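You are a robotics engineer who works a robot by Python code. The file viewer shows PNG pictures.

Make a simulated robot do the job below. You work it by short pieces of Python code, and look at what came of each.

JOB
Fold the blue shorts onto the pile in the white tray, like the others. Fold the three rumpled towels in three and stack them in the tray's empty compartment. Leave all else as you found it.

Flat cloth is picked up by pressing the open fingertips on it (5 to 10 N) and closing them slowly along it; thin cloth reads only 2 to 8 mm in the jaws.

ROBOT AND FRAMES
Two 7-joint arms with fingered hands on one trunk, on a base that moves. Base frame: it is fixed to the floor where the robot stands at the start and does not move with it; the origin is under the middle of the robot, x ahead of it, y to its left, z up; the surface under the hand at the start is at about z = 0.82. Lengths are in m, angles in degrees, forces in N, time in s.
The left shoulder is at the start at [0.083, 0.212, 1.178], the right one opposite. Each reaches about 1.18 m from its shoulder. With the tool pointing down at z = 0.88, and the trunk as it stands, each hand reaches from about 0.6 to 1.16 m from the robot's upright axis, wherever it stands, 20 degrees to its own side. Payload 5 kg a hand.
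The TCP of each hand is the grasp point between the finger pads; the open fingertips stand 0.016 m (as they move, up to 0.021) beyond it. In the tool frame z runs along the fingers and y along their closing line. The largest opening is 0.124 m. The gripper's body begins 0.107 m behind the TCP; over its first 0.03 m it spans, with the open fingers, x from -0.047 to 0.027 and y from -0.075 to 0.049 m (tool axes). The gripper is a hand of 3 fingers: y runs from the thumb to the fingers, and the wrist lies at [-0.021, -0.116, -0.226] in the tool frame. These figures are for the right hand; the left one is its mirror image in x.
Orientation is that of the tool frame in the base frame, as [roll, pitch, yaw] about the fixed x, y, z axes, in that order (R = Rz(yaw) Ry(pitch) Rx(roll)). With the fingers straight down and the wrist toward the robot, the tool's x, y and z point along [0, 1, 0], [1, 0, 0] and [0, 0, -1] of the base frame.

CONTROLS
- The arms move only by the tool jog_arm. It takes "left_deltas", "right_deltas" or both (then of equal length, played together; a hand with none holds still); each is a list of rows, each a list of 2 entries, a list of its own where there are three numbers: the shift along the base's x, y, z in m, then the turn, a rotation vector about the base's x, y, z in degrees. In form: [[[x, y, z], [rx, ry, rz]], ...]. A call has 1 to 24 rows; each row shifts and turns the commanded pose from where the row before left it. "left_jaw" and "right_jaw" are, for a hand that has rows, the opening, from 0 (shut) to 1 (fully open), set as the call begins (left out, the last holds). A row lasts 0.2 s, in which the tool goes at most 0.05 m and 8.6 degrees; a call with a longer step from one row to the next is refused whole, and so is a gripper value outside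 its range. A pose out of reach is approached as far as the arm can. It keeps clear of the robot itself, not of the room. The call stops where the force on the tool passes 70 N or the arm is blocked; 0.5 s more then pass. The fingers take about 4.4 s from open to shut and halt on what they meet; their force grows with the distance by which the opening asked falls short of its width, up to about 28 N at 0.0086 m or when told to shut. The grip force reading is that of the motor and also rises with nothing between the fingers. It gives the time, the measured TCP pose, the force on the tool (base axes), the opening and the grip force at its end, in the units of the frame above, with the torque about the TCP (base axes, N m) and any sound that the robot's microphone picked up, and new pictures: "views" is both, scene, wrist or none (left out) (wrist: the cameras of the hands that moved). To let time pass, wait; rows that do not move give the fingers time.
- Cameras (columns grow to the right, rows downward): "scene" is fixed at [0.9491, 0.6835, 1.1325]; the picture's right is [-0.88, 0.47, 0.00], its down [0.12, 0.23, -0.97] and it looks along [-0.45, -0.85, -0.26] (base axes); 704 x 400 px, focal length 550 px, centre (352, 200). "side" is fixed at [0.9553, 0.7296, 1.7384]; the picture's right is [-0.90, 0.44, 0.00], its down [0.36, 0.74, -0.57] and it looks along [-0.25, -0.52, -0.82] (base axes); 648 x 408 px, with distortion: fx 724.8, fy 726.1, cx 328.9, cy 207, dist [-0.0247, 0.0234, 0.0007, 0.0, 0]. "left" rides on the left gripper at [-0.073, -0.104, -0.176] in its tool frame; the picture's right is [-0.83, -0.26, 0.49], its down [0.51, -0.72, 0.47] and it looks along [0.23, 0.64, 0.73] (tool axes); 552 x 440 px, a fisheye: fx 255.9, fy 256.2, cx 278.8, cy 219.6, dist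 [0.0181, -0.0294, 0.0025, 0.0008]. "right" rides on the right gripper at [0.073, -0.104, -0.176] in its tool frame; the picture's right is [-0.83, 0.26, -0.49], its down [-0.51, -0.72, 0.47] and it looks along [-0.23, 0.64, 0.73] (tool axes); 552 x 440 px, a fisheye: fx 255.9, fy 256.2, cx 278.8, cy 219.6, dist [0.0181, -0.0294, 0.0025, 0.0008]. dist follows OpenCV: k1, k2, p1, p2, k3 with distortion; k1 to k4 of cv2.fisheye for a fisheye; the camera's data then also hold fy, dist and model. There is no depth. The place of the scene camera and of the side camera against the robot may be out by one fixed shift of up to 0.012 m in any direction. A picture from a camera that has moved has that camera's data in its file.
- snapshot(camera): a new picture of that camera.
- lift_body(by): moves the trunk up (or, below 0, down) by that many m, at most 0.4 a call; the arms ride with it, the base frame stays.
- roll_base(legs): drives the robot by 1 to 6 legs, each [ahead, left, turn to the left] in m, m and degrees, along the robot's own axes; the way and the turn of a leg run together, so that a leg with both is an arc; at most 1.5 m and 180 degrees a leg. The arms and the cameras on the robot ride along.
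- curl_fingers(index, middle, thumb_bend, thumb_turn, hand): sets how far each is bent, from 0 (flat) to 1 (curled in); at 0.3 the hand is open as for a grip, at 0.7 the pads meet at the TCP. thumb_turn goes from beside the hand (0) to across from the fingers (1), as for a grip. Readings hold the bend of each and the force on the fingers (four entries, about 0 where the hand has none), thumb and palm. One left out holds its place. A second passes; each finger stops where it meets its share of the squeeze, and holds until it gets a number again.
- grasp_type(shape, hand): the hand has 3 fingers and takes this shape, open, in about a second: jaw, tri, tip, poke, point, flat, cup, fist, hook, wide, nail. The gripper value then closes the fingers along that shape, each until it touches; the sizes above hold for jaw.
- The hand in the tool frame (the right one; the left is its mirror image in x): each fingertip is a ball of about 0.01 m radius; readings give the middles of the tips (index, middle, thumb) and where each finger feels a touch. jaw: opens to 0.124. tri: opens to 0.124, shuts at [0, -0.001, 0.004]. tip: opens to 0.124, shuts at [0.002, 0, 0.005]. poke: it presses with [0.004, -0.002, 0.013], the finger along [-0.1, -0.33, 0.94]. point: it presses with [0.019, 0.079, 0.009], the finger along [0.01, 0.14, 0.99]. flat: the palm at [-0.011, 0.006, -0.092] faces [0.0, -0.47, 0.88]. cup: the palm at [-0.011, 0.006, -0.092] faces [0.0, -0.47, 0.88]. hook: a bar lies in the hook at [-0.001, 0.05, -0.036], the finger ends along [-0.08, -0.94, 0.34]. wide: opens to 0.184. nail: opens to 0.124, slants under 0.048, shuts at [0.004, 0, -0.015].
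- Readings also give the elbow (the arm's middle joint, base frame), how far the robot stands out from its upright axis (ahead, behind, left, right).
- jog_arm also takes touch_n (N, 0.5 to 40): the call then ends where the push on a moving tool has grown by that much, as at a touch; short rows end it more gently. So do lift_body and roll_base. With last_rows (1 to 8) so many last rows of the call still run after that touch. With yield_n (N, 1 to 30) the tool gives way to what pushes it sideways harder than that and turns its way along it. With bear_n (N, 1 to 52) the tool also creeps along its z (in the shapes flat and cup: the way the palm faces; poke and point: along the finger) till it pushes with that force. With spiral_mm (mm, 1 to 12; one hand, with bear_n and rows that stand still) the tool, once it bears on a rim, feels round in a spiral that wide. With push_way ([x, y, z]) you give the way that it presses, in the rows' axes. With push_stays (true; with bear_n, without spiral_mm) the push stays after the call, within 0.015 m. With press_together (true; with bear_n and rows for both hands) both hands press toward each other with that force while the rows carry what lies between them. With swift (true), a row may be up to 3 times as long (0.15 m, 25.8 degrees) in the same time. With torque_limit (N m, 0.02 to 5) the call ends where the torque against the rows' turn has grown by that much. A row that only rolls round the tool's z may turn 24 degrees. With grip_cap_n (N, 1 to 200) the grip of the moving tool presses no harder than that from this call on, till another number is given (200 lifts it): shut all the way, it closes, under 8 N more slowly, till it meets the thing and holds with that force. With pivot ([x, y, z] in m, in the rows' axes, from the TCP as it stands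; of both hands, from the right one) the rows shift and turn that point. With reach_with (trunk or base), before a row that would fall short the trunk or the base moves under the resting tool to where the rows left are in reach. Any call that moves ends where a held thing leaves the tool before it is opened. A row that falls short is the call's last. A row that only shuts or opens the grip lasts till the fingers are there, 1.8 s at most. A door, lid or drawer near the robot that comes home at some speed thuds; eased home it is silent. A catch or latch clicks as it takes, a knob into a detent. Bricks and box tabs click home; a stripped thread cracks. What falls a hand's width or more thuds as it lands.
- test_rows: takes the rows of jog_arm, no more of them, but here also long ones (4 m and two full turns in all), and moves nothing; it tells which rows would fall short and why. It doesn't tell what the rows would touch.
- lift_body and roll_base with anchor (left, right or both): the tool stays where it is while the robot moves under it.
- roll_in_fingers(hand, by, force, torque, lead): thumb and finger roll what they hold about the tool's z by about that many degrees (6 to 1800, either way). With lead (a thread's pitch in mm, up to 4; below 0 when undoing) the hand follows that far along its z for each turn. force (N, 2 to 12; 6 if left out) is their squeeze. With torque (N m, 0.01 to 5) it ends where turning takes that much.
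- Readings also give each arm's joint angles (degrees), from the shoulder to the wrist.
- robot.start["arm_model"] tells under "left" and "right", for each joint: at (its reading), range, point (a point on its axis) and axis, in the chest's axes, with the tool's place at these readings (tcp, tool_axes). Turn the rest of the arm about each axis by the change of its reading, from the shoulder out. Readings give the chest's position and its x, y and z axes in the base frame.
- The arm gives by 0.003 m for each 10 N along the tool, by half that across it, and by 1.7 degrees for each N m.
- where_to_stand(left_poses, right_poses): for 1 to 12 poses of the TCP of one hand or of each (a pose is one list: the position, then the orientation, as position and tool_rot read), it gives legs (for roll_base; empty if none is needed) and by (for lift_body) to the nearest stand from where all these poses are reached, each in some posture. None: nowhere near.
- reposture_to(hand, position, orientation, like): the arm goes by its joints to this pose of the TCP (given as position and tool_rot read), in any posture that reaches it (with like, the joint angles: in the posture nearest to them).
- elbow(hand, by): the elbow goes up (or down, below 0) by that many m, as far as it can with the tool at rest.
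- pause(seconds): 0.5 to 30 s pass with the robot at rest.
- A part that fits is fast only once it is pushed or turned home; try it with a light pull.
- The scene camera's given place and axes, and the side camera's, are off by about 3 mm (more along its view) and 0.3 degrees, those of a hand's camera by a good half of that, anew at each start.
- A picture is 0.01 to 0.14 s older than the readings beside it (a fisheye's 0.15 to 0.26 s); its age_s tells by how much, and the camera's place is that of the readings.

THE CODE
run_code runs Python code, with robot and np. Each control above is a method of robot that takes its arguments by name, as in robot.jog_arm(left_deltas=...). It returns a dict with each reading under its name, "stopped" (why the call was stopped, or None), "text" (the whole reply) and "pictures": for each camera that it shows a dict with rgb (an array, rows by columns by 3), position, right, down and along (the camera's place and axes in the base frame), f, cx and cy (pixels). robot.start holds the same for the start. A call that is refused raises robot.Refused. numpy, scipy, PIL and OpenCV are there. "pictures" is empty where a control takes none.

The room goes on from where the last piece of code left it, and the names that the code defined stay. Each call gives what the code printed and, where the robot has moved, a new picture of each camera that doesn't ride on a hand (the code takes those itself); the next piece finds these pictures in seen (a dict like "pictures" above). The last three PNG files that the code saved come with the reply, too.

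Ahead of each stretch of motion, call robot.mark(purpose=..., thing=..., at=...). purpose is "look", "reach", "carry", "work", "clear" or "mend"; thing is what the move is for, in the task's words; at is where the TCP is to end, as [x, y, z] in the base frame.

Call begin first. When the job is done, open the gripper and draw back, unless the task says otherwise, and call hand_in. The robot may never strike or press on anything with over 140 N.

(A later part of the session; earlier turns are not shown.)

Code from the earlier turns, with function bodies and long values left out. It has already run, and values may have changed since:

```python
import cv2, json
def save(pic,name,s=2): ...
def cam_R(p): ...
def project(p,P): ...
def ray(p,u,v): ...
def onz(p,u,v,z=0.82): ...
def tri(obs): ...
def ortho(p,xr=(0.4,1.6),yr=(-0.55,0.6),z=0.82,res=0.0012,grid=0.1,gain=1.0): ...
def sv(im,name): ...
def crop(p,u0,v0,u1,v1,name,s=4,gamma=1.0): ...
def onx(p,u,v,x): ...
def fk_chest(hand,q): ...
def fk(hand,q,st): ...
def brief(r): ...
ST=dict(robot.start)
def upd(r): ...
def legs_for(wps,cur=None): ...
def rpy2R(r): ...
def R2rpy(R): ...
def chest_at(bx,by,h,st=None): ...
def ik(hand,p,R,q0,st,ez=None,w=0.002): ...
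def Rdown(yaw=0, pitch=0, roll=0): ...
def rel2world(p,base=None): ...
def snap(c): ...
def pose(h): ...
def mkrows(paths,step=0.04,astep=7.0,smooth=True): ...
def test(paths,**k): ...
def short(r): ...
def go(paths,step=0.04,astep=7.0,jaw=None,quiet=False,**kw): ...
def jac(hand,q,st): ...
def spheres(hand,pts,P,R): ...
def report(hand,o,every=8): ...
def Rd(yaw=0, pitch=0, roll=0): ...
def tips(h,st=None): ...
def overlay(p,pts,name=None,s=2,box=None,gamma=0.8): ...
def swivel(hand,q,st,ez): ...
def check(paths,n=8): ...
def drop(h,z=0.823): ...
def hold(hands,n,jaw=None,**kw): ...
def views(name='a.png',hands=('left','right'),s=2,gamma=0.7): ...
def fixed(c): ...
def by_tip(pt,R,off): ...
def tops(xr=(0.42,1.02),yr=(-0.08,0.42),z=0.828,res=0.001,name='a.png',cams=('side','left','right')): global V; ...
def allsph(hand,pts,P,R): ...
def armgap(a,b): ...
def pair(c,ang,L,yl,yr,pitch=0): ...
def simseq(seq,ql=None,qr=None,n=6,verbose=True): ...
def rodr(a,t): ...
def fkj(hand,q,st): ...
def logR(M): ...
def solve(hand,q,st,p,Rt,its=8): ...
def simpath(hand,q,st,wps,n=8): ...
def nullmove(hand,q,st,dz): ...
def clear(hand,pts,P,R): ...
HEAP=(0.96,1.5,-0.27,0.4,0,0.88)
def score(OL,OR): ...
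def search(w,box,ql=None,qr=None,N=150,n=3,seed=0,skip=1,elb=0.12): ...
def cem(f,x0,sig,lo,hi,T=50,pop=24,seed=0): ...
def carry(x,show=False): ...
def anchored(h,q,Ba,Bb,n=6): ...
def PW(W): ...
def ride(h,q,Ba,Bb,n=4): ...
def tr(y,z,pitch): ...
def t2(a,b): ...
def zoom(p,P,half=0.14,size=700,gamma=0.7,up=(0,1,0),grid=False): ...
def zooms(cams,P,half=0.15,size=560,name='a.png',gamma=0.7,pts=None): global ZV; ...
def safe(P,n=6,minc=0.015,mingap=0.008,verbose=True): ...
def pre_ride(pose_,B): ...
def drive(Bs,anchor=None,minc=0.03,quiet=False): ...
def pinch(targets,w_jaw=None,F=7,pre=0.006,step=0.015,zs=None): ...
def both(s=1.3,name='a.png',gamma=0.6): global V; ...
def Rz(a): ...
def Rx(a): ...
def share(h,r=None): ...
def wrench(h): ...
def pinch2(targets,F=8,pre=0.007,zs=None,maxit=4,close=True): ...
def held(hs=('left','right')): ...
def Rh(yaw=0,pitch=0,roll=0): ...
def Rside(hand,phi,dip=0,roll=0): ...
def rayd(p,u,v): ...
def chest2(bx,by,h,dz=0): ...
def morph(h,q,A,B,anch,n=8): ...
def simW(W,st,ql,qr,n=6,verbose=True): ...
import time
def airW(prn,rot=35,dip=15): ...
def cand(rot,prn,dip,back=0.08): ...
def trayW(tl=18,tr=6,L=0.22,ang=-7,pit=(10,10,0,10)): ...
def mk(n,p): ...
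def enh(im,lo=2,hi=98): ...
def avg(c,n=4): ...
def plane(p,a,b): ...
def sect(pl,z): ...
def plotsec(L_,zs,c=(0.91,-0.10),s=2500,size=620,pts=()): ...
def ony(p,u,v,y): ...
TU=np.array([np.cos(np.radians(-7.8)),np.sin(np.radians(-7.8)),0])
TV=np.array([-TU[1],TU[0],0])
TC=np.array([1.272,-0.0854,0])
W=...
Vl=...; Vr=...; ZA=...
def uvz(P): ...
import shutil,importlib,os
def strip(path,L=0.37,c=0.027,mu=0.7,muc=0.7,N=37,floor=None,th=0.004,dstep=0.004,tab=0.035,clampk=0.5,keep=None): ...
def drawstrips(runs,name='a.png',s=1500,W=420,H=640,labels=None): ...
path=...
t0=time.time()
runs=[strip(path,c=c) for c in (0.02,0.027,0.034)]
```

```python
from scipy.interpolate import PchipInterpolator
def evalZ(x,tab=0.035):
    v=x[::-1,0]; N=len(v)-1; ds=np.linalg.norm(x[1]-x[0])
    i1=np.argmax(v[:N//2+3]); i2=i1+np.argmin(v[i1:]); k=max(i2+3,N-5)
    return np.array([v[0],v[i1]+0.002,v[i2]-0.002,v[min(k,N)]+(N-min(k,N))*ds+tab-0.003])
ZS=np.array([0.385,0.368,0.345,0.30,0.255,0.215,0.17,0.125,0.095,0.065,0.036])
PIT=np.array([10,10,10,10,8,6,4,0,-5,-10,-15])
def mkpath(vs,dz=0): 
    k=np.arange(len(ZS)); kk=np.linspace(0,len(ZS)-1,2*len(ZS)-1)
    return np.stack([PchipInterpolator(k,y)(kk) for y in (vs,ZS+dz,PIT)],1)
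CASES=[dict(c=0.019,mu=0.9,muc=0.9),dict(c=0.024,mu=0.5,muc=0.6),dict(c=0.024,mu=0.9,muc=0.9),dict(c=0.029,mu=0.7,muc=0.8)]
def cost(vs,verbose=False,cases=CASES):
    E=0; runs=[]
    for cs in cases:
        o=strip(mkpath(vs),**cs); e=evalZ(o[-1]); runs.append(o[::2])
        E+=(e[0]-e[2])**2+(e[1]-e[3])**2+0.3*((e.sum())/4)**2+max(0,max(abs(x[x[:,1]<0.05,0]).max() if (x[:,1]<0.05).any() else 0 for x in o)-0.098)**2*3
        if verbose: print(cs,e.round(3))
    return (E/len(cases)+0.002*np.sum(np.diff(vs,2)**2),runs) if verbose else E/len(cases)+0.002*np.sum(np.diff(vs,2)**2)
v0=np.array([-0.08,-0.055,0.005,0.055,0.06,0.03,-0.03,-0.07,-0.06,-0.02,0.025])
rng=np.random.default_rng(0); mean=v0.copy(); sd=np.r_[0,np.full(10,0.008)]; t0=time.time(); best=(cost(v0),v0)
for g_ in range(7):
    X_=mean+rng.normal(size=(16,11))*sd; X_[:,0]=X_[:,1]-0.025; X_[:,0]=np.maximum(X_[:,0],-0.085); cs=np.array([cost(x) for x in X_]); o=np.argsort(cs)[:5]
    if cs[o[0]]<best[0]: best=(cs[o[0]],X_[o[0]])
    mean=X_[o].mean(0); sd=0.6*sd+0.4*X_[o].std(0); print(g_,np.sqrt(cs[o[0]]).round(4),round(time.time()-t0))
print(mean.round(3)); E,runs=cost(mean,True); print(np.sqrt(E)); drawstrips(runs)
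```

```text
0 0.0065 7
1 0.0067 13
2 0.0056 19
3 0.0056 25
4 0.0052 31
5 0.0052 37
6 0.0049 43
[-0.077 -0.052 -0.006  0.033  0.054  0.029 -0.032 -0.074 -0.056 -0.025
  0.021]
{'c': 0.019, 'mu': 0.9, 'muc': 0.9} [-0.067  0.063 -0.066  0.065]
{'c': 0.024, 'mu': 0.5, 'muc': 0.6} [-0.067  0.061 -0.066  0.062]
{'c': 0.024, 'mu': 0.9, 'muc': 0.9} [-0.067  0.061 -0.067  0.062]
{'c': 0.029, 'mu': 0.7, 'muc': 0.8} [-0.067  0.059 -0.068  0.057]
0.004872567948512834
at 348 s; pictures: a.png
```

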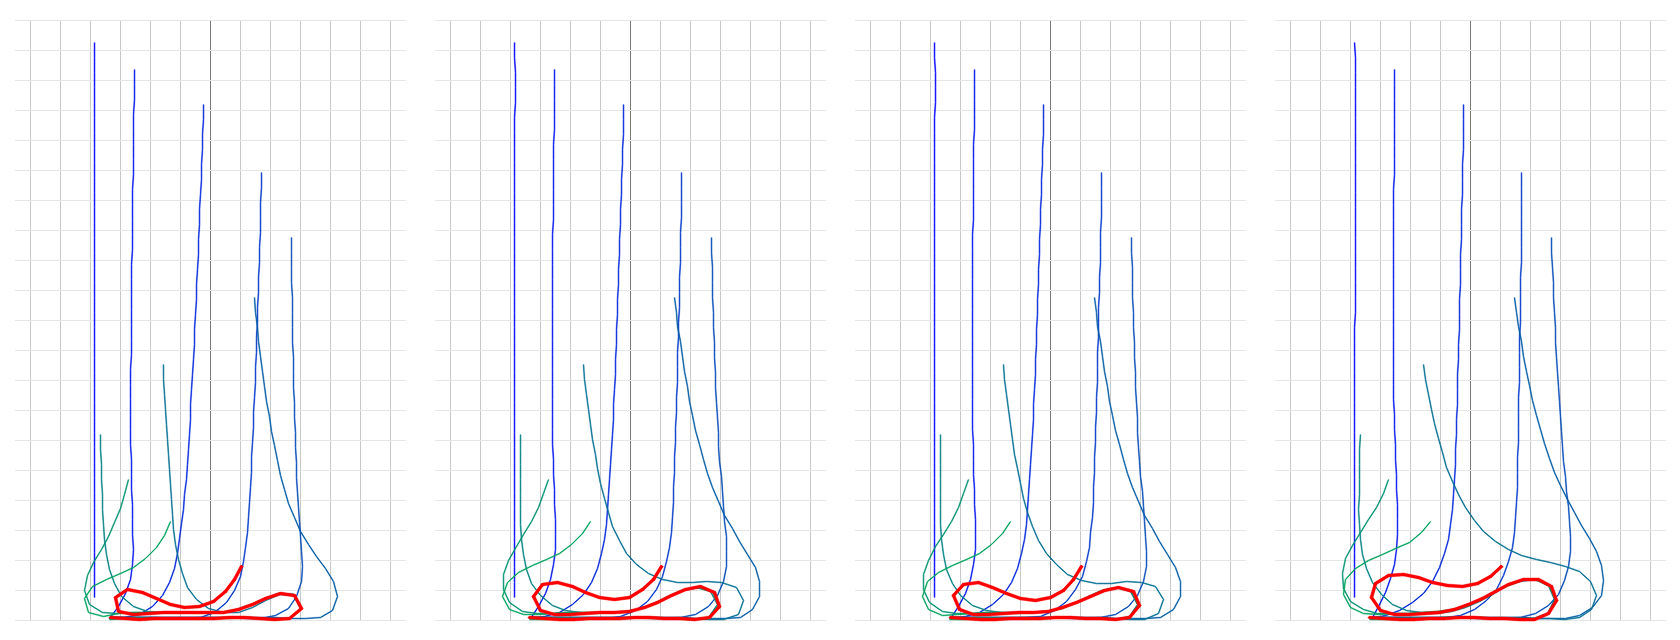

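```python
VS=mean.copy()
for k,uvs in [(0,[(293,600),(330,540),(370,500),(450,463),(520,427),(570,391)]),(1,[(258,479),(310,458),(360,449),(480,472),(590,491),(650,463)])]:
    print([uvz(onz(ZA[k],*uv,0.905))[:2].tolist() for uv in uvs])
FZ={'left':0.829,'right':0.824}
def zpose(v,z,p,L=0.207,u0=-0.003,tl=16,tr=8):
    c=TC+TU*u0+TV*v; a,b=pair([c[0],c[1],0],-7.8,L,-tl,tr,p)
    return (a[0]+[0,0,FZ['left']+z],a[1]),(b[0]+[0,0,FZ['right']+z],b[1])
pth=mkpath(VS); print(pth.round(3))
W=[zpose(*r_) for r_ in pth[::2]]
HEAP0=HEAP; HEAP=(0.96,1.5,-0.27,0.4,0,0.825)
simW(W,ST,ST['left_joint angles'],ST['right_joint angles'],n=2);
```

```text
[[-0.126, -0.053], [-0.091, -0.026], [-0.057, -0.011], [0.003, -0.008], [0.057, -0.004], [0.101, 0.007]]
[[-0.123, -0.055], [-0.094, -0.031], [-0.063, -0.016], [0.02, -0.01], [0.094, -0.003], [0.129, 0.027]]
[[ -0.077   0.385  10.   ]
 [ -0.067   0.377  10.   ]
 [ -0.052   0.368  10.   ]
 [ -0.03    0.358  10.   ]
 [ -0.006   0.345  10.   ]
 [  0.016   0.324  10.   ]
 [  0.033   0.3    10.   ]
 [  0.047   0.277   9.25 ]
 [  0.054   0.255   8.   ]
 [  0.046   0.235   7.   ]
 [  0.029   0.215   6.   ]
 [  0.      0.193   5.083]
 [ -0.032   0.17    4.   ]
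 [ -0.059   0.146   2.222]
 [ -0.074   0.125   0.   ]
 [ -0.068   0.109  -2.431]
 [ -0.056   0.095  -5.   ]
 [ -0.042   0.08   -7.5  ]
 [ -0.025   0.065 -10.   ]
 [ -0.005   0.05  -12.5  ]
 [  0.021   0.036 -15.   ]]
left maxerr 0.000 min clear post/table/shelf [0.249 0.147 0.076]
    [ 1.16 -0.15  1.21] [ 75.   5. -54.  97.  28. -91.  40.] elb [ 0.72 -0.41  1.19] [0.25 0.29 0.08]
    [ 1.16 -0.12  1.2 ] [ 74.   5. -55.  93.  28. -88.  38.] elb [ 0.73 -0.41  1.19] [0.25 0.29 0.11]
    [ 1.17 -0.08  1.17] [ 75.   3. -55.  84.  28. -82.  35.] elb [ 0.74 -0.4   1.19] [0.26 0.29 0.09]
    [ 1.17 -0.04  1.13] [ 74.   2. -56.  76.  27. -75.  33.] elb [ 0.75 -0.41  1.19] [0.27 0.29 0.08]
    [ 1.17 -0.02  1.08] [ 73.   0. -57.  69.  27. -70.  31.] elb [ 0.77 -0.41  1.18] [0.28 0.28 0.08]
    [ 1.17 -0.04  1.04] [ 70.   1. -58.  72.  27. -71.  33.] elb [ 0.76 -0.42  1.15] [0.29 0.26 0.11]
    [ 1.16 -0.1   1.  ] [ 64.   5. -60.  82.  25. -74.  37.] elb [ 0.73 -0.45  1.11] [0.27 0.22 0.16]
    [ 1.16 -0.14  0.95] [ 60.   6. -61.  85.  25. -76.  38.] elb [ 0.72 -0.46  1.09] [0.27 0.21 0.21]
    [ 1.16 -0.13  0.92] [ 61.   4. -60.  76.  29. -74.  35.] elb [ 0.74 -0.46  1.09] [0.28 0.2  0.23]
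    [ 1.16 -0.1   0.89] [ 64.  -1. -59.  63.  34. -71.  29.] elb [ 0.77 -0.45  1.11] [0.3  0.17 0.23]
    [ 1.17 -0.05  0.87] [ 69.  -9. -57.  40.  40. -65.  19.] elb [ 0.84 -0.44  1.15] [0.32 0.15 0.24]
right maxerr 0.000 min clear post/table/shelf [0.031 0.142 0.117]
    [ 1.36 -0.18  1.21] [ 47.  57. -16. 113.  49. -82.  27.] elb [ 1.56 -0.66  1.18] [0.07 0.38 0.12]
    [ 1.36 -0.15  1.19] [ 48.  55. -18. 110.  47. -80.  26.] elb [ 1.55 -0.65  1.17] [0.07 0.38 0.14]
    [ 1.37 -0.1   1.17] [ 51.  52. -21. 102.  45. -77.  22.] elb [ 1.53 -0.62  1.16] [0.05 0.35 0.12]
    [ 1.38 -0.07  1.12] [ 51.  48. -23.  95.  42. -72.  19.] elb [ 1.51 -0.61  1.15] [0.04 0.33 0.12]
    [ 1.38 -0.05  1.08] [ 51.  46. -25.  89.  42. -70.  17.] elb [ 1.5  -0.6   1.14] [0.03 0.3  0.12]
    [ 1.38 -0.07  1.04] [ 47.  47. -24.  92.  42. -69.  19.] elb [ 1.5  -0.62  1.12] [0.03 0.28 0.14]
    [ 1.37 -0.13  0.99] [ 38.  51. -23.  99.  41. -68.  23.] elb [ 1.52 -0.67  1.11] [0.05 0.26 0.19]
    [ 1.36 -0.17  0.95] [ 32.  52. -23. 102.  42. -68.  25.] elb [ 1.53 -0.7   1.11] [0.08 0.22 0.25]
    [ 1.36 -0.15  0.92] [ 37.  49. -26.  95.  44. -70.  21.] elb [ 1.51 -0.67  1.1 ] [0.07 0.2  0.26]
    [ 1.37 -0.12  0.89] [ 42.  45. -29.  84.  46. -71.  16.] elb [ 1.49 -0.63  1.09] [0.04 0.17 0.26]
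    [ 1.37 -0.08  0.86] [ 50.  38. -32.  68.  47. -72.   9.] elb [ 1.44 -0.57  1.1 ] [0.03 0.14 0.25]
armgap [0.038 0.038 0.038 0.038 0.038 0.038 0.038 0.038 0.038 0.038 0.038]
at 348 s; pictures: none, as the robot has not moved
```

```python
pth=mkpath(VS+0.002); pth[0]=[-0.064,0.40,10]; pth[1]=[-0.063,0.378,10]
W1=[zpose(*r_) for r_ in pth[:9]]
if safe(PW(W1),n=2):
    robot.mark(purpose='work',thing='green towel',at=W1[-1][1][0].round(3).tolist())
    r=go(PW(W1),step=[0.016,0.01]+[0.014]*7,quiet=True); held()
    time.sleep(0.5)
    Vl,Vr=snap('left'),snap('right')
    ZA=zooms([Vl,Vr],[1.27,-0.10,0.85],half=0.23,size=900)
```

```text
OK  gap 0.038 | left clr [0.252 0.283 0.074] err 0.000 elbz 1.18 | right clr [0.031 0.301 0.111] err 0.000 elbz 1.14 
grip {'left': (27.8, [0.0022, 0.0028, -0.0138]), 'right': (27.7, [0.0066, 0.003, -0.0112])}
at 353 s; pictures: scene, side, a.png
```

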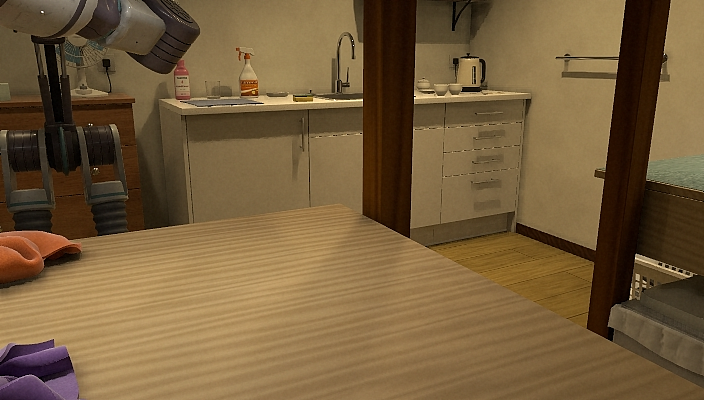

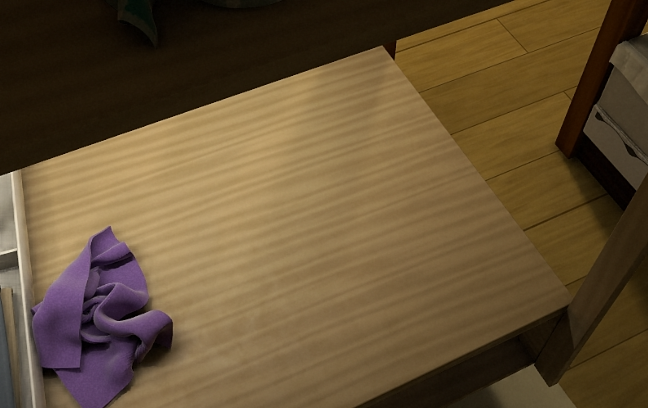

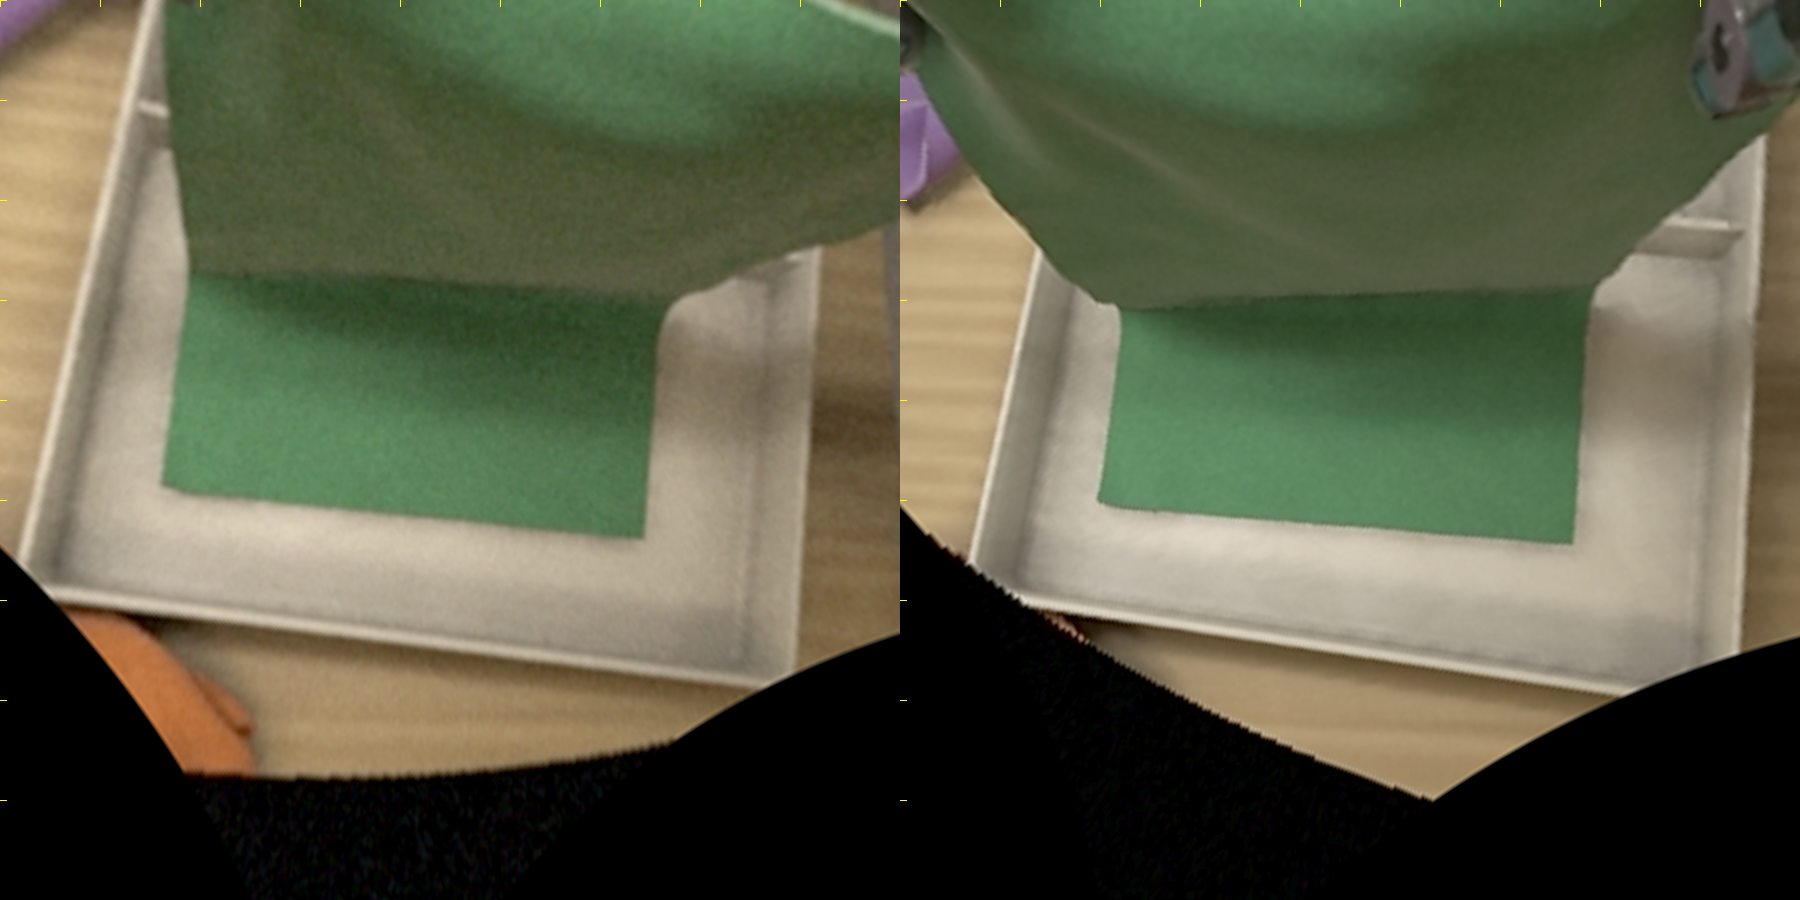

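```python
for k,uv in [(0,(163,486)),(0,(644,538)),(1,(198,503)),(1,(673,544)),(0,(189,275)),(1,(690,292))]: print(uvz(onz(ZA[k],*uv,0.829)))
for a,b in [((163,486),(198,503)),((644,538),(673,544))]: X=tri([(ZA[0],*a),(ZA[1],*b)]); print(uvz(X[0]),X[1])
print('div',uvz(onz(ZA[0],140,105,0.862)),uvz(onz(ZA[1],840,232,0.862)))
for L in (0.36,0.37,0.38):
    o=strip(pth,L=L,c=0.024); print(L,evalZ(o[-1]).round(3),o[8][-1].round(3))
```

```text
[-0.138 -0.053  0.829]
[ 0.119 -0.042  0.829]
[-0.136 -0.057  0.829]
[ 0.119 -0.046  0.829]
[-0.146  0.058  0.829]
[0.116 0.091 0.829]
[-0.138 -0.055  0.824] [0.0021 0.0021]
[ 0.118 -0.044  0.831] [0.0021 0.0021]
div [-0.178  0.127  0.862] [0.18  0.116 0.862]
0.36 [-0.049  0.066 -0.064  0.063] [-0.048  0.002]
0.37 [-0.067  0.061 -0.065  0.064] [-0.067  0.002]
0.38 [-0.073  0.062 -0.065  0.064] [-0.073  0.002]
at 353 s; pictures: none, as the robot has not moved
```

```python
def refit(head,edge,L0=(0.362,0.37),floor=None,z0=0,tab=0.035,start=None,gens=5,i0=5):
    """head: executed rows (up to ZS index i0-1). returns the remaining rows"""
    cases=[]
    for L,c in zip(L0,(0.022,0.026)):
        hd=np.array(head,float); kw=dict(L=L,c=c,mu=0.8,muc=0.8,floor=floor)
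        for k in range(3):
            e=strip(hd,**kw)[-1][-1,0]; hd[:6,0]+=(edge-e)*np.array([1,1,1,1,0.7,0.35])
        cases.append((hd,kw))
    def tail(vs):
        k=np.arange(i0-1,len(ZS)); kk=np.linspace(i0-1,len(ZS)-1,2*(len(ZS)-i0)+1)[1:]
        return np.stack([PchipInterpolator(k,y)(kk) for y in (np.r_[head[-1][0],vs],ZS[i0-1:]+z0,PIT[i0-1:])],1)
    def cst(vs,vb=False):
        E=0; runs=[]
        for hd,kw in cases:
            o=strip(np.vstack([hd,tail(vs)]),**kw); e=evalZ(o[-1],tab); runs.append(o[::2]); E+=(e[0]-e[2])**2+(e[1]-e[3])**2+max(0,max(x[:,0].max() for x in o)-0.105)**2*3
            if vb: print(kw['L'],e.round(3))
        if vb: drawstrips(runs,name='c.png')
        return E/2+0.002*np.sum(np.diff(np.r_[head[-1][0],vs],2)**2)
    m=VS[i0:]+(edge+0.067)*0.8 if start is None else start; sd=np.full(len(m),0.006); rng=np.random.default_rng(1)
    for g_ in range(gens):
        X_=m+rng.normal(size=(14,len(m)))*sd; cs=np.array([cst(x) for x in X_]); o=np.argsort(cs)[:4]; m=X_[o].mean(0); sd=0.6*sd+0.4*X_[o].std(0)
    cst(m,True); return tail(m)
tl_=refit(pth[:9],-0.0495); print(tl_.round(3))
```

```text
0.362 [-0.05   0.075 -0.049  0.079]
0.37 [-0.048  0.077 -0.054  0.072]
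[[  0.049   0.236   7.   ]
 [  0.037   0.215   6.   ]
 [  0.016   0.193   5.083]
 [ -0.011   0.17    4.   ]
 [ -0.046   0.146   2.222]
 [ -0.068   0.125   0.   ]
 [ -0.061   0.109  -2.431]
 [ -0.047   0.095  -5.   ]
 [ -0.028   0.08   -7.5  ]
 [ -0.005   0.065 -10.   ]
 [  0.015   0.05  -12.5  ]
 [  0.034   0.036 -15.   ]]
at 353 s; pictures: c.png
```

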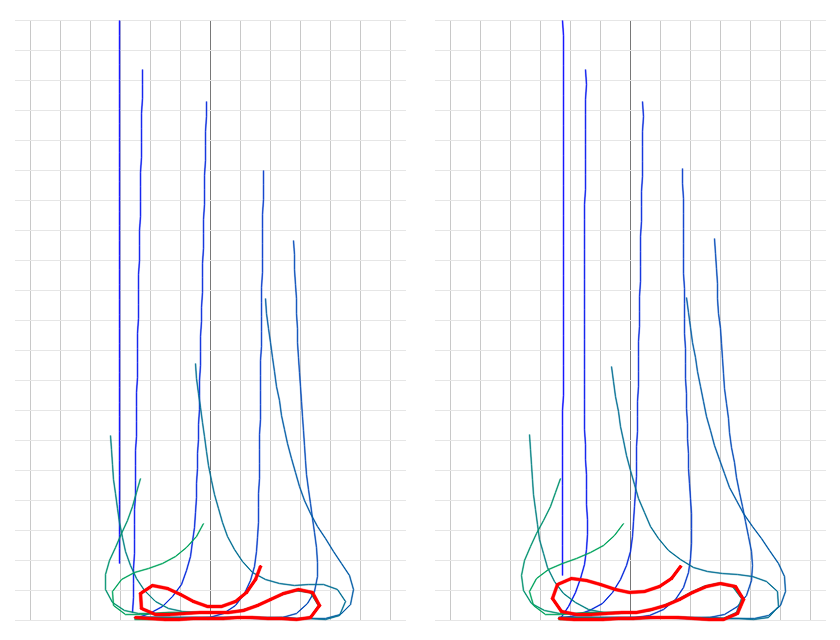

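```python
def zpose(v,z,p,L=0.207,u0=-0.003,tl=16,tr=8,rot=0):
    c=TC+TU*u0+TV*v; a,b=pair([c[0],c[1],0],-7.8+rot,L,-tl,tr,p)
    return (a[0]+[0,0,FZ['left']+z],a[1]),(b[0]+[0,0,FZ['right']+z],b[1])
W2=[zpose(*r_,u0=-0.003+min(1,(i+1)/3)*(-0.006-0.04*(r_[0]+0.05)),rot=1.3*min(1,(i+1)/3)) for i,r_ in enumerate(tl_)]
if safe(PW(W2),n=2):
    robot.mark(purpose='work',thing='green towel',at=W2[-1][1][0].round(3).tolist())
    r=go(PW(W2),step=0.014); held()
    time.sleep(0.4)
    Vl,Vr=snap('left'),snap('right')
    ZA=zooms([Vl,Vr],[1.265,-0.08,0.85],half=0.2,size=900)
```

```text
OK  gap 0.038 | left clr [0.273 0.147 0.094] err 0.000 elbz 1.16 | right clr [0.033 0.142 0.126] err 0.000 elbz 1.10 
t=358.9 stop=None
 L p[1.1615, -0.0391, 0.8646] rot[-165.6, 3.9, 158.0] F[-0.2, 0.2, 0.6] w0.0000 g27.5 ff[0.1, 0.1, 0.1, 0.0, 0.0, 0.0] elb[0.83, -0.42, 1.18] q[74, -7, -70, 38, 52, -61, 23]
 R p[1.3671, -0.0629, 0.8596] rot[-164.9, -2.3, -179.1] F[0.3, 0.4, 0.1] w0.0000 g28.3 ff[0.0, 0.1, 0.0, 0.0, 0.0, 0.0] elb[1.43, -0.56, 1.1] q[52, 36, -32, 65, 47, -72, 7]
 base [0.9473, -0.8666, 89.7] chest [0.9507, -0.8693, 1.3743]
  + left joints allow a turn about the tool's z of: [30.0, -40.0]
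  + right joints allow a turn about the tool's z of: [90.0, -60.0]
grip {'left': (27.5, [0.0022, 0.0028, -0.0138]), 'right': (28.3, [0.0066, 0.0023, -0.0112])}
at 359 s; pictures: scene, side, a.png
```

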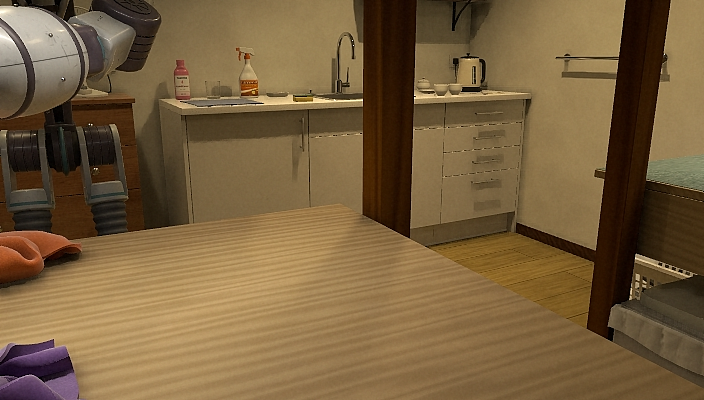

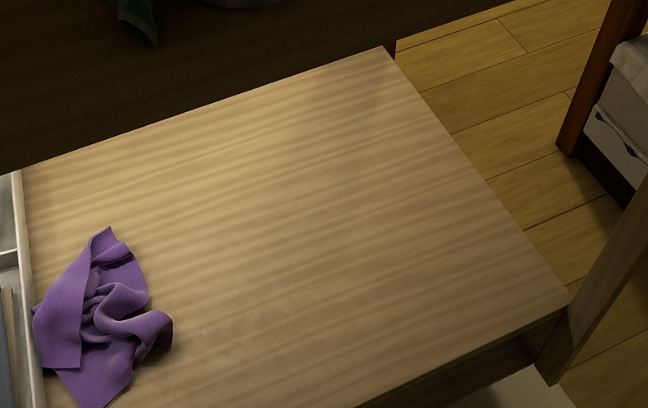

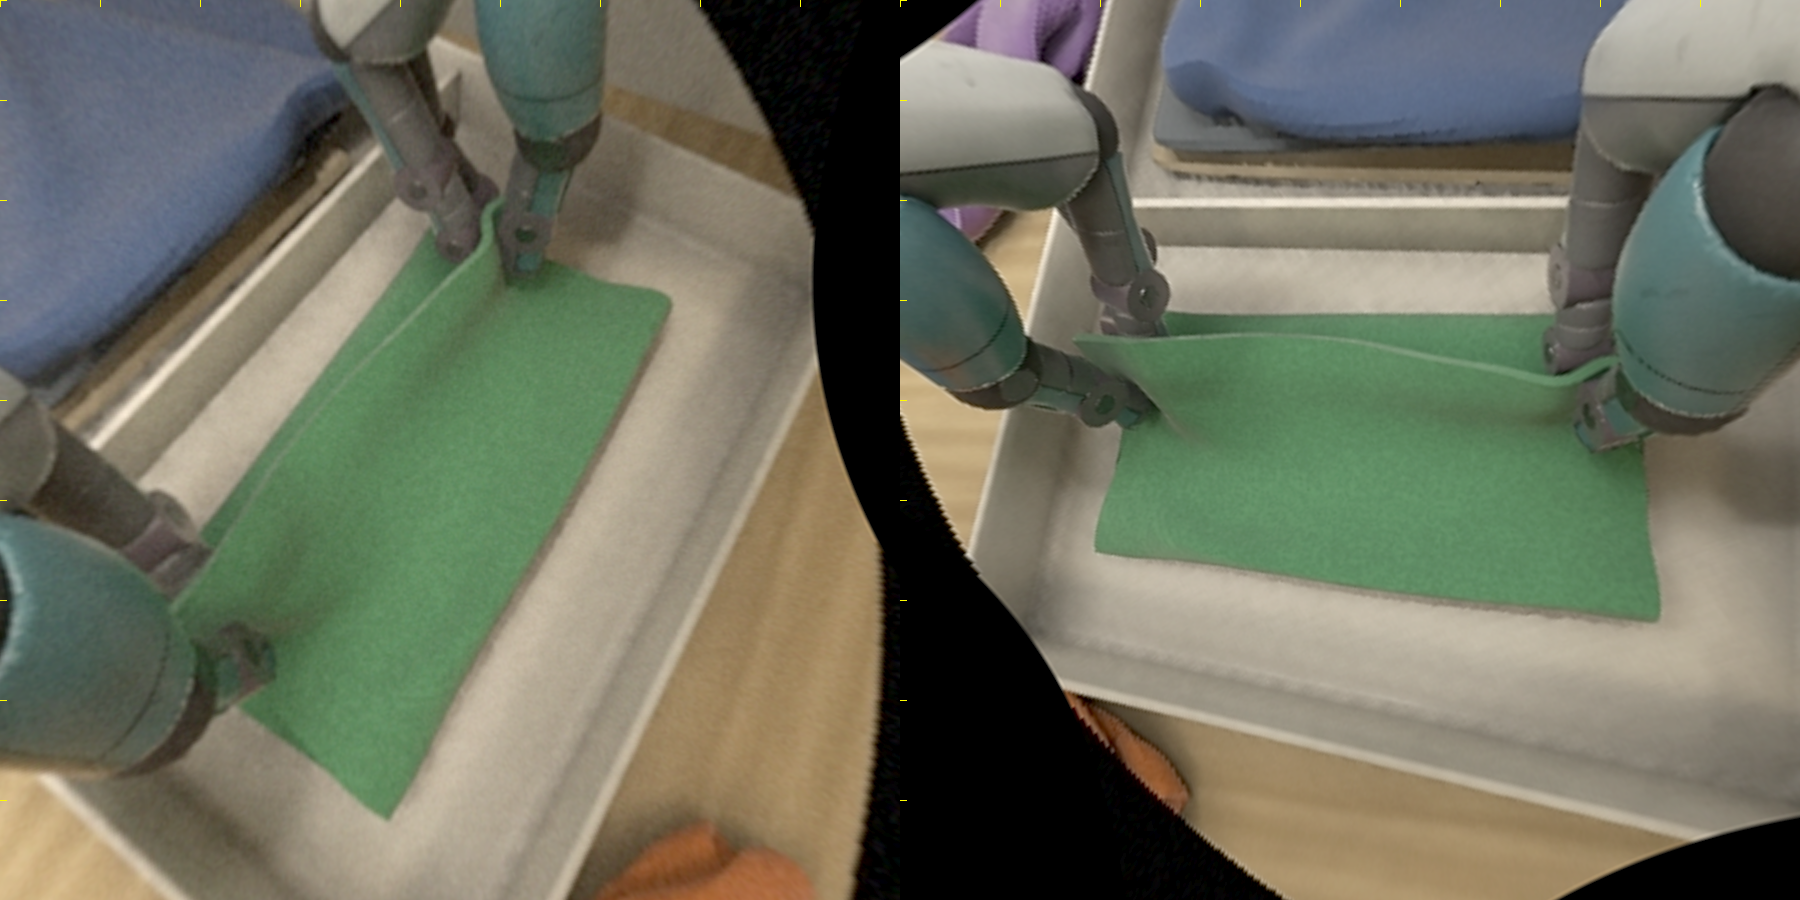

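```python
for a,b in [((388,821),(196,551)),((672,300),(759,620))]: X=tri([(ZA[0],*a),(ZA[1],*b)]); print(uvz(X[0]),X[1])
for k,uv in [(1,(270,314)),(1,(640,314)),(0,(428,232)),(0,(205,527))]: print(uvz(onz(ZA[k],*uv,0.842)))
print(uvz(pose('left')[0]),uvz(pose('right')[0]))
```

```text
[-0.143 -0.058  0.824] [0.0018 0.0018]
[ 0.117 -0.045  0.853] [0.002 0.002]
[-0.115  0.068  0.842]
[0.069 0.076 0.842]
[0.093 0.086 0.842]
[-0.094  0.075  0.842]
[-0.116  0.031  0.865] [0.091 0.035 0.86 ]
at 359 s; pictures: none, as the robot has not moved
```

```python
W3=[zpose(0.046,0.06,-10,u0=-0.013,rot=1.3),zpose(0.04,0.11,0,u0=-0.013,rot=1.3,L=0.215),zpose(0.0,0.20,5,u0=-0.03,L=0.25)]
if safe(PW(W3),n=2):
    robot.mark(purpose='clear',thing='green towel',at=W3[-1][1][0].round(3).tolist())
    r=hold(['left','right'],1,jaw=0.3)
    r=go(PW(W3),step=[0.015,0.025,0.04])
    time.sleep(0.4)
    Vl,Vr=snap('left'),snap('right')
    ZA=zooms([Vl,Vr],[1.265,-0.08,0.85],half=0.2,size=900); both(name='b.png')
```

```text
OK  gap 0.038 | left clr [0.203 0.158 0.147] err 0.000 elbz 1.20 | right clr [0.035 0.154 0.184] err 0.000 elbz 1.12 
t=363.4 stop=None
 L p[1.1179, -0.0652, 1.0303] rot[175.5, -1.2, 156.5] F[0.4, 0.6, 0.1] w0.0380 g0.1 ff[0.0, 0.0, 0.0, 0.0, 0.1, 0.0] elb[0.66, -0.4, 1.23] q[80, 13, -78, 81, 41, -64, 47]
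 R p[1.3655, -0.0986, 1.0245] rot[175.1, 0.8, -179.8] F[0.0, 0.5, 0.2] w0.0388 g0.0 ff[0.0, 0.0, 0.0, 0.0, 0.0, 0.0] elb[1.51, -0.64, 1.12] q[43, 49, -25, 96, 42, -69, 22]
 base [0.9473, -0.8667, 89.7] chest [0.9507, -0.8696, 1.3744]
  + left joints allow a turn about the tool's z of: [110.0, -120.0]
  + right joints allow a turn about the tool's z of: [80.0, -180.0]
at 363 s; pictures: scene, side, a.png, b.png
```

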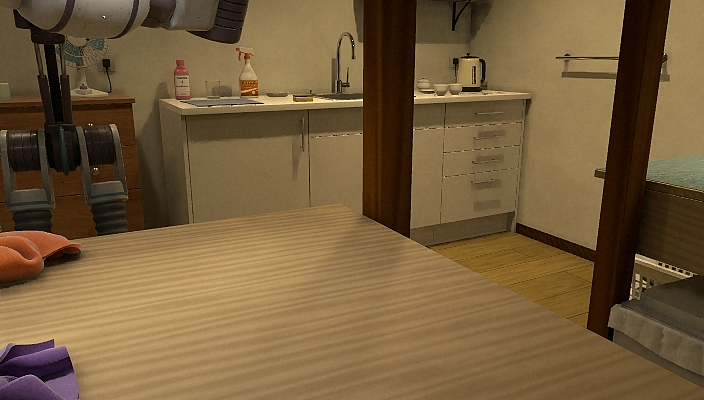

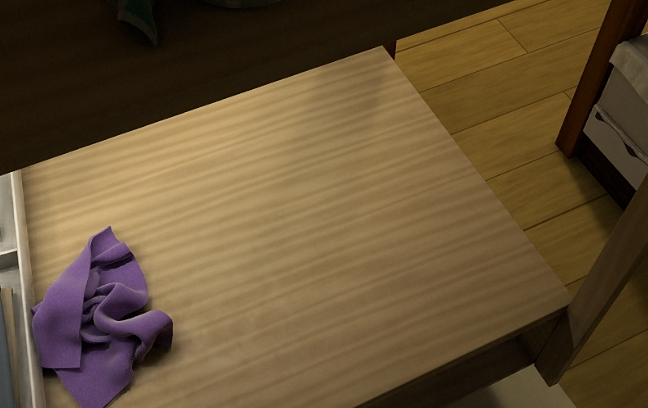

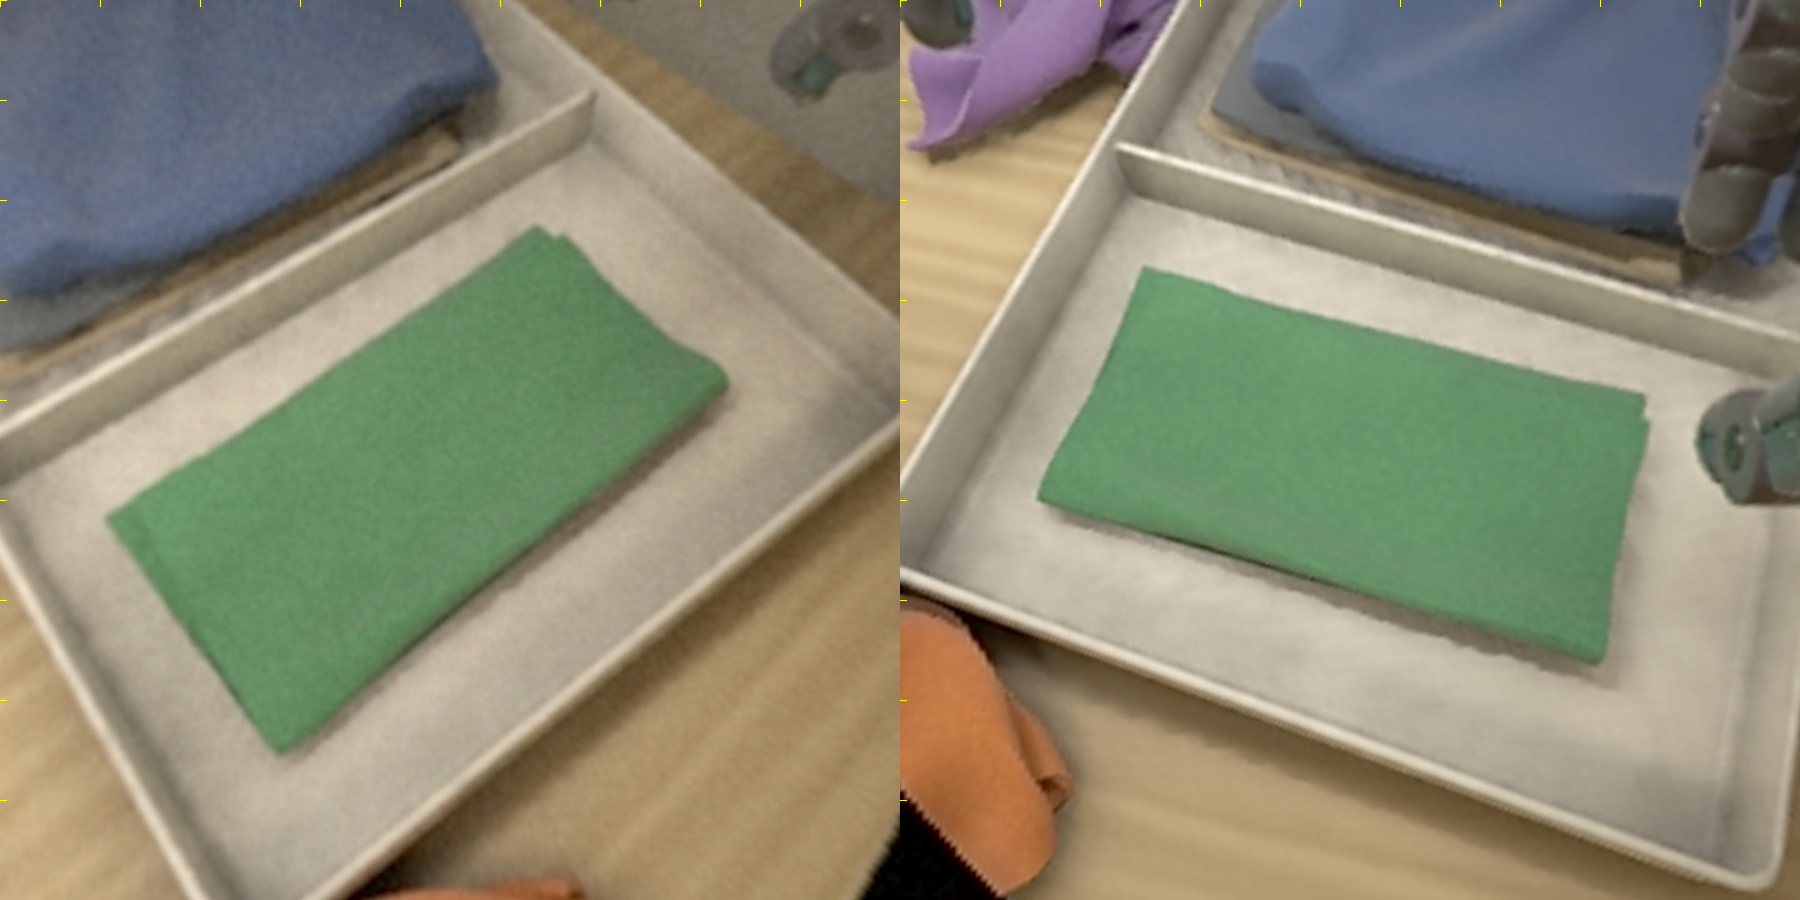

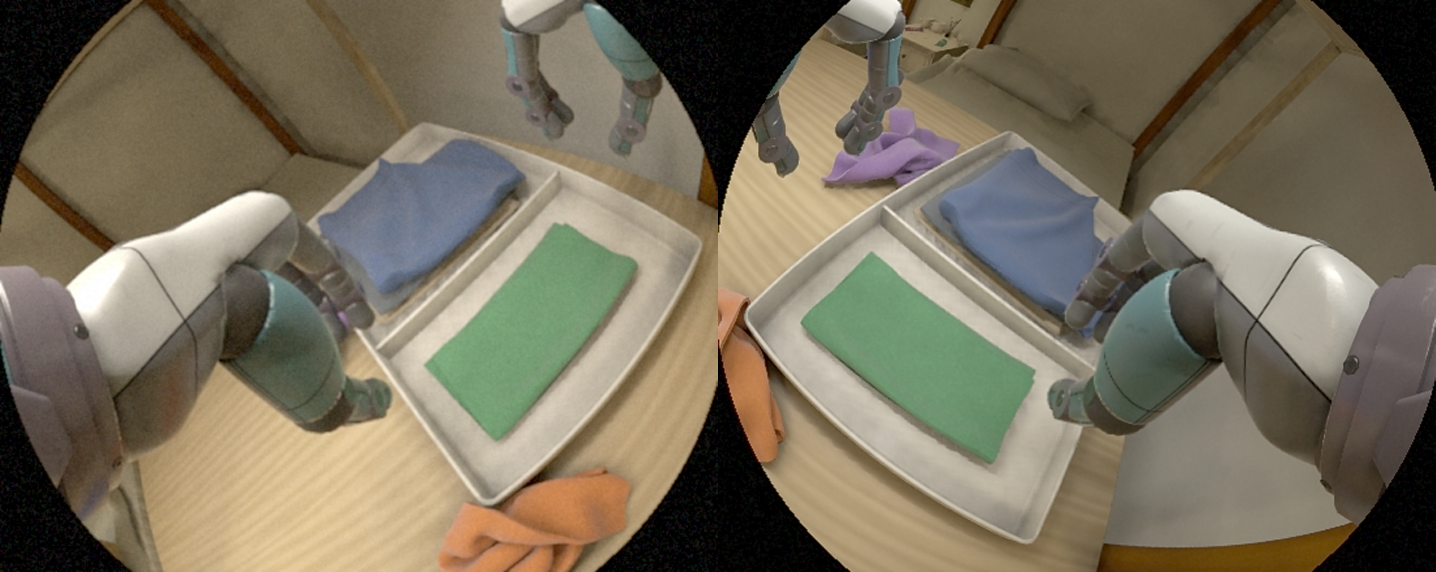

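```python
GC={}
for nm,a,b in [('NL',(281,752),(138,497)),('NR',(729,382),(701,660)),('FL',(107,518),(243,267)),('FR',(537,225),(745,394))]: X=tri([(ZA[0],*a),(ZA[1],*b)]); GC[nm]=uvz(X[0]); print(nm,uvz(X[0]),X[1])
S,C,Vl,Vr=fixed('side'),fixed('scene'),avg('left',3),avg('right',3)
ZO=zooms([C,Vl,Vr],[1.07,-0.22,0.85],half=0.15,size=620,name='a.png')
ZP=zooms([S,C,Vr],[1.04,0.19,0.85],half=0.17,size=620,name='b.png')
```

```text
NL [-0.137 -0.056  0.832] [0.0014 0.0014]
NR [ 0.118 -0.047  0.846] [0.0014 0.0014]
FL [-0.145  0.076  0.831] [0.0024 0.0024]
FR [0.114 0.085 0.837] [0.0022 0.0022]
at 363 s; pictures: a.png, b.png
```

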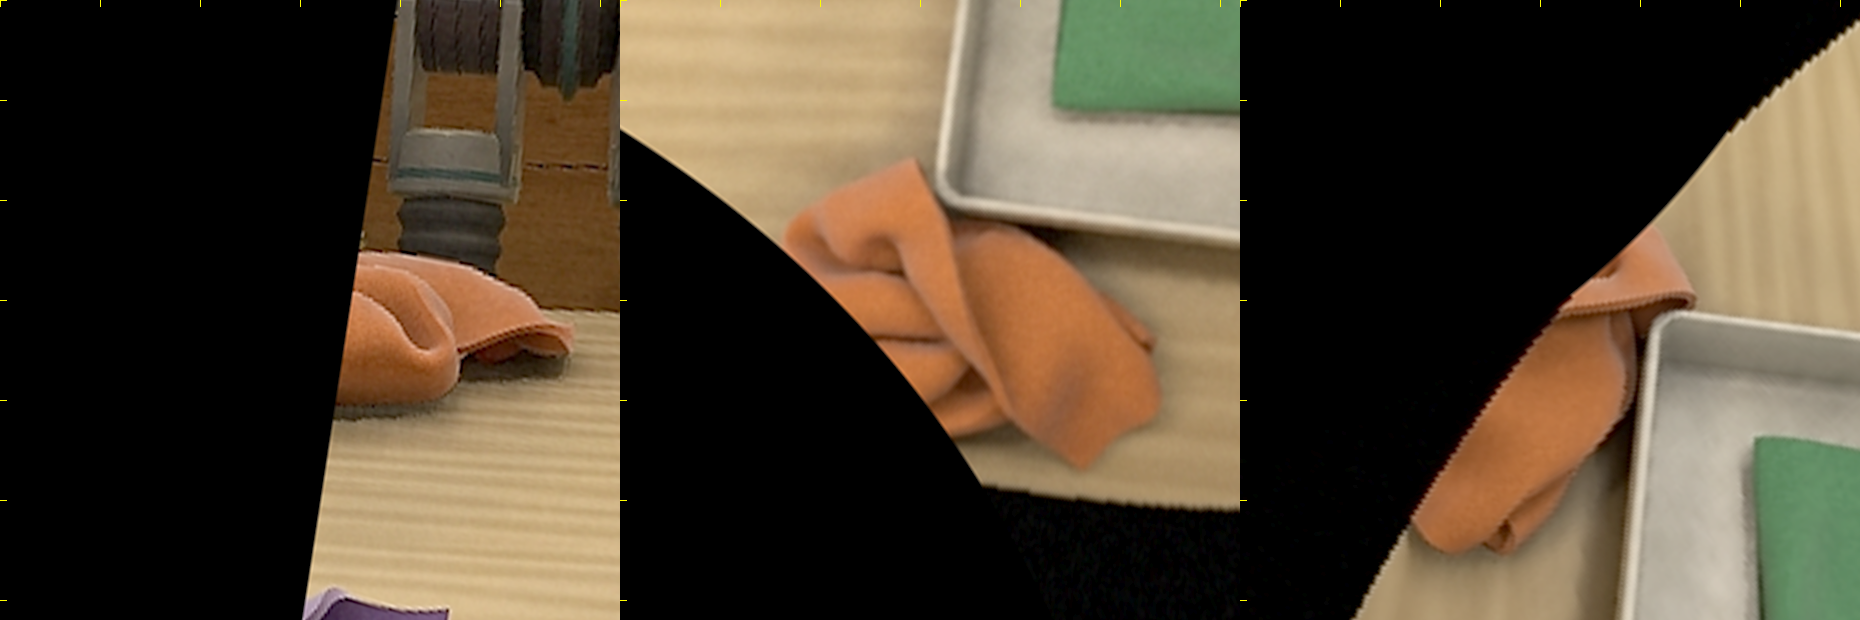

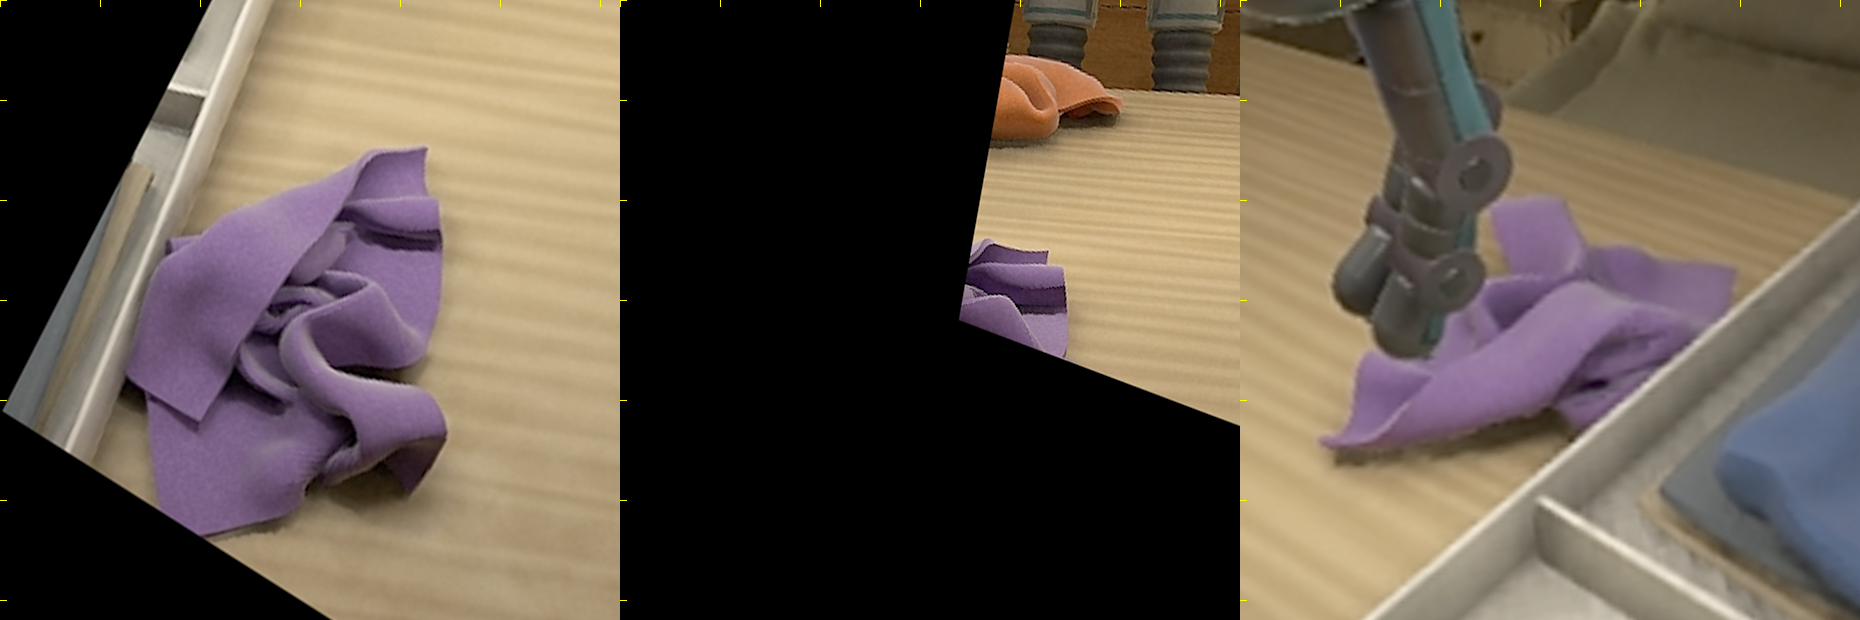

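```python
HEAP=HEAP0
P={'left':[([0.95,-0.23,1.0],Rdown(-20,0))],'right':[([1.22,-0.28,0.99],Rdown(10,0))]}
if safe(P):
    robot.mark(purpose='reach',thing='orange towel',at=[1.15,-0.28,0.86])
    r=go(P,jaw={'left':0.5,'right':0.5}); time.sleep(0.4)
    C,Vl,Vr=fixed('scene'),avg('left',3),avg('right',3)
    ZO=zooms([Vl,Vr],[1.06,-0.23,0.85],half=0.16,size=900,name='a.png',gamma=0.9)
```

```text
OK  gap 0.087 | left clr [0.131 0.222 0.163] err 0.000 elbz 1.20 | right clr [0.078 0.216 0.205] err 0.000 elbz 1.10 
t=365.3 stop=None
 L p[0.9511, -0.2294, 0.9993] rot[179.8, 0.0, 159.6] F[0.3, 0.6, 0.6] w0.0600 g0.1 ff[0.1, 0.0, 0.1, 0.0, 0.1, 0.1] elb[0.47, -0.49, 1.2] q[73, 38, -78, 114, 39, -73, 57]
 R p[1.2211, -0.2801, 0.9898] rot[-180.0, 0.0, -169.8] F[0.0, 0.2, 0.5] w0.0612 g0.0 ff[0.0, 0.0, 0.0, 0.1, 0.1, 0.1] elb[1.54, -0.72, 1.1] q[29, 53, -26, 124, 40, -76, 33]
 base [0.9473, -0.8666, 89.7] chest [0.9513, -0.869, 1.374]
  + left joints allow a turn about the tool's z of: [220.0, -110.0]
  + right joints allow a turn about the tool's z of: [60.0, -220.0]
at 365 s; pictures: scene, side, a.png
```

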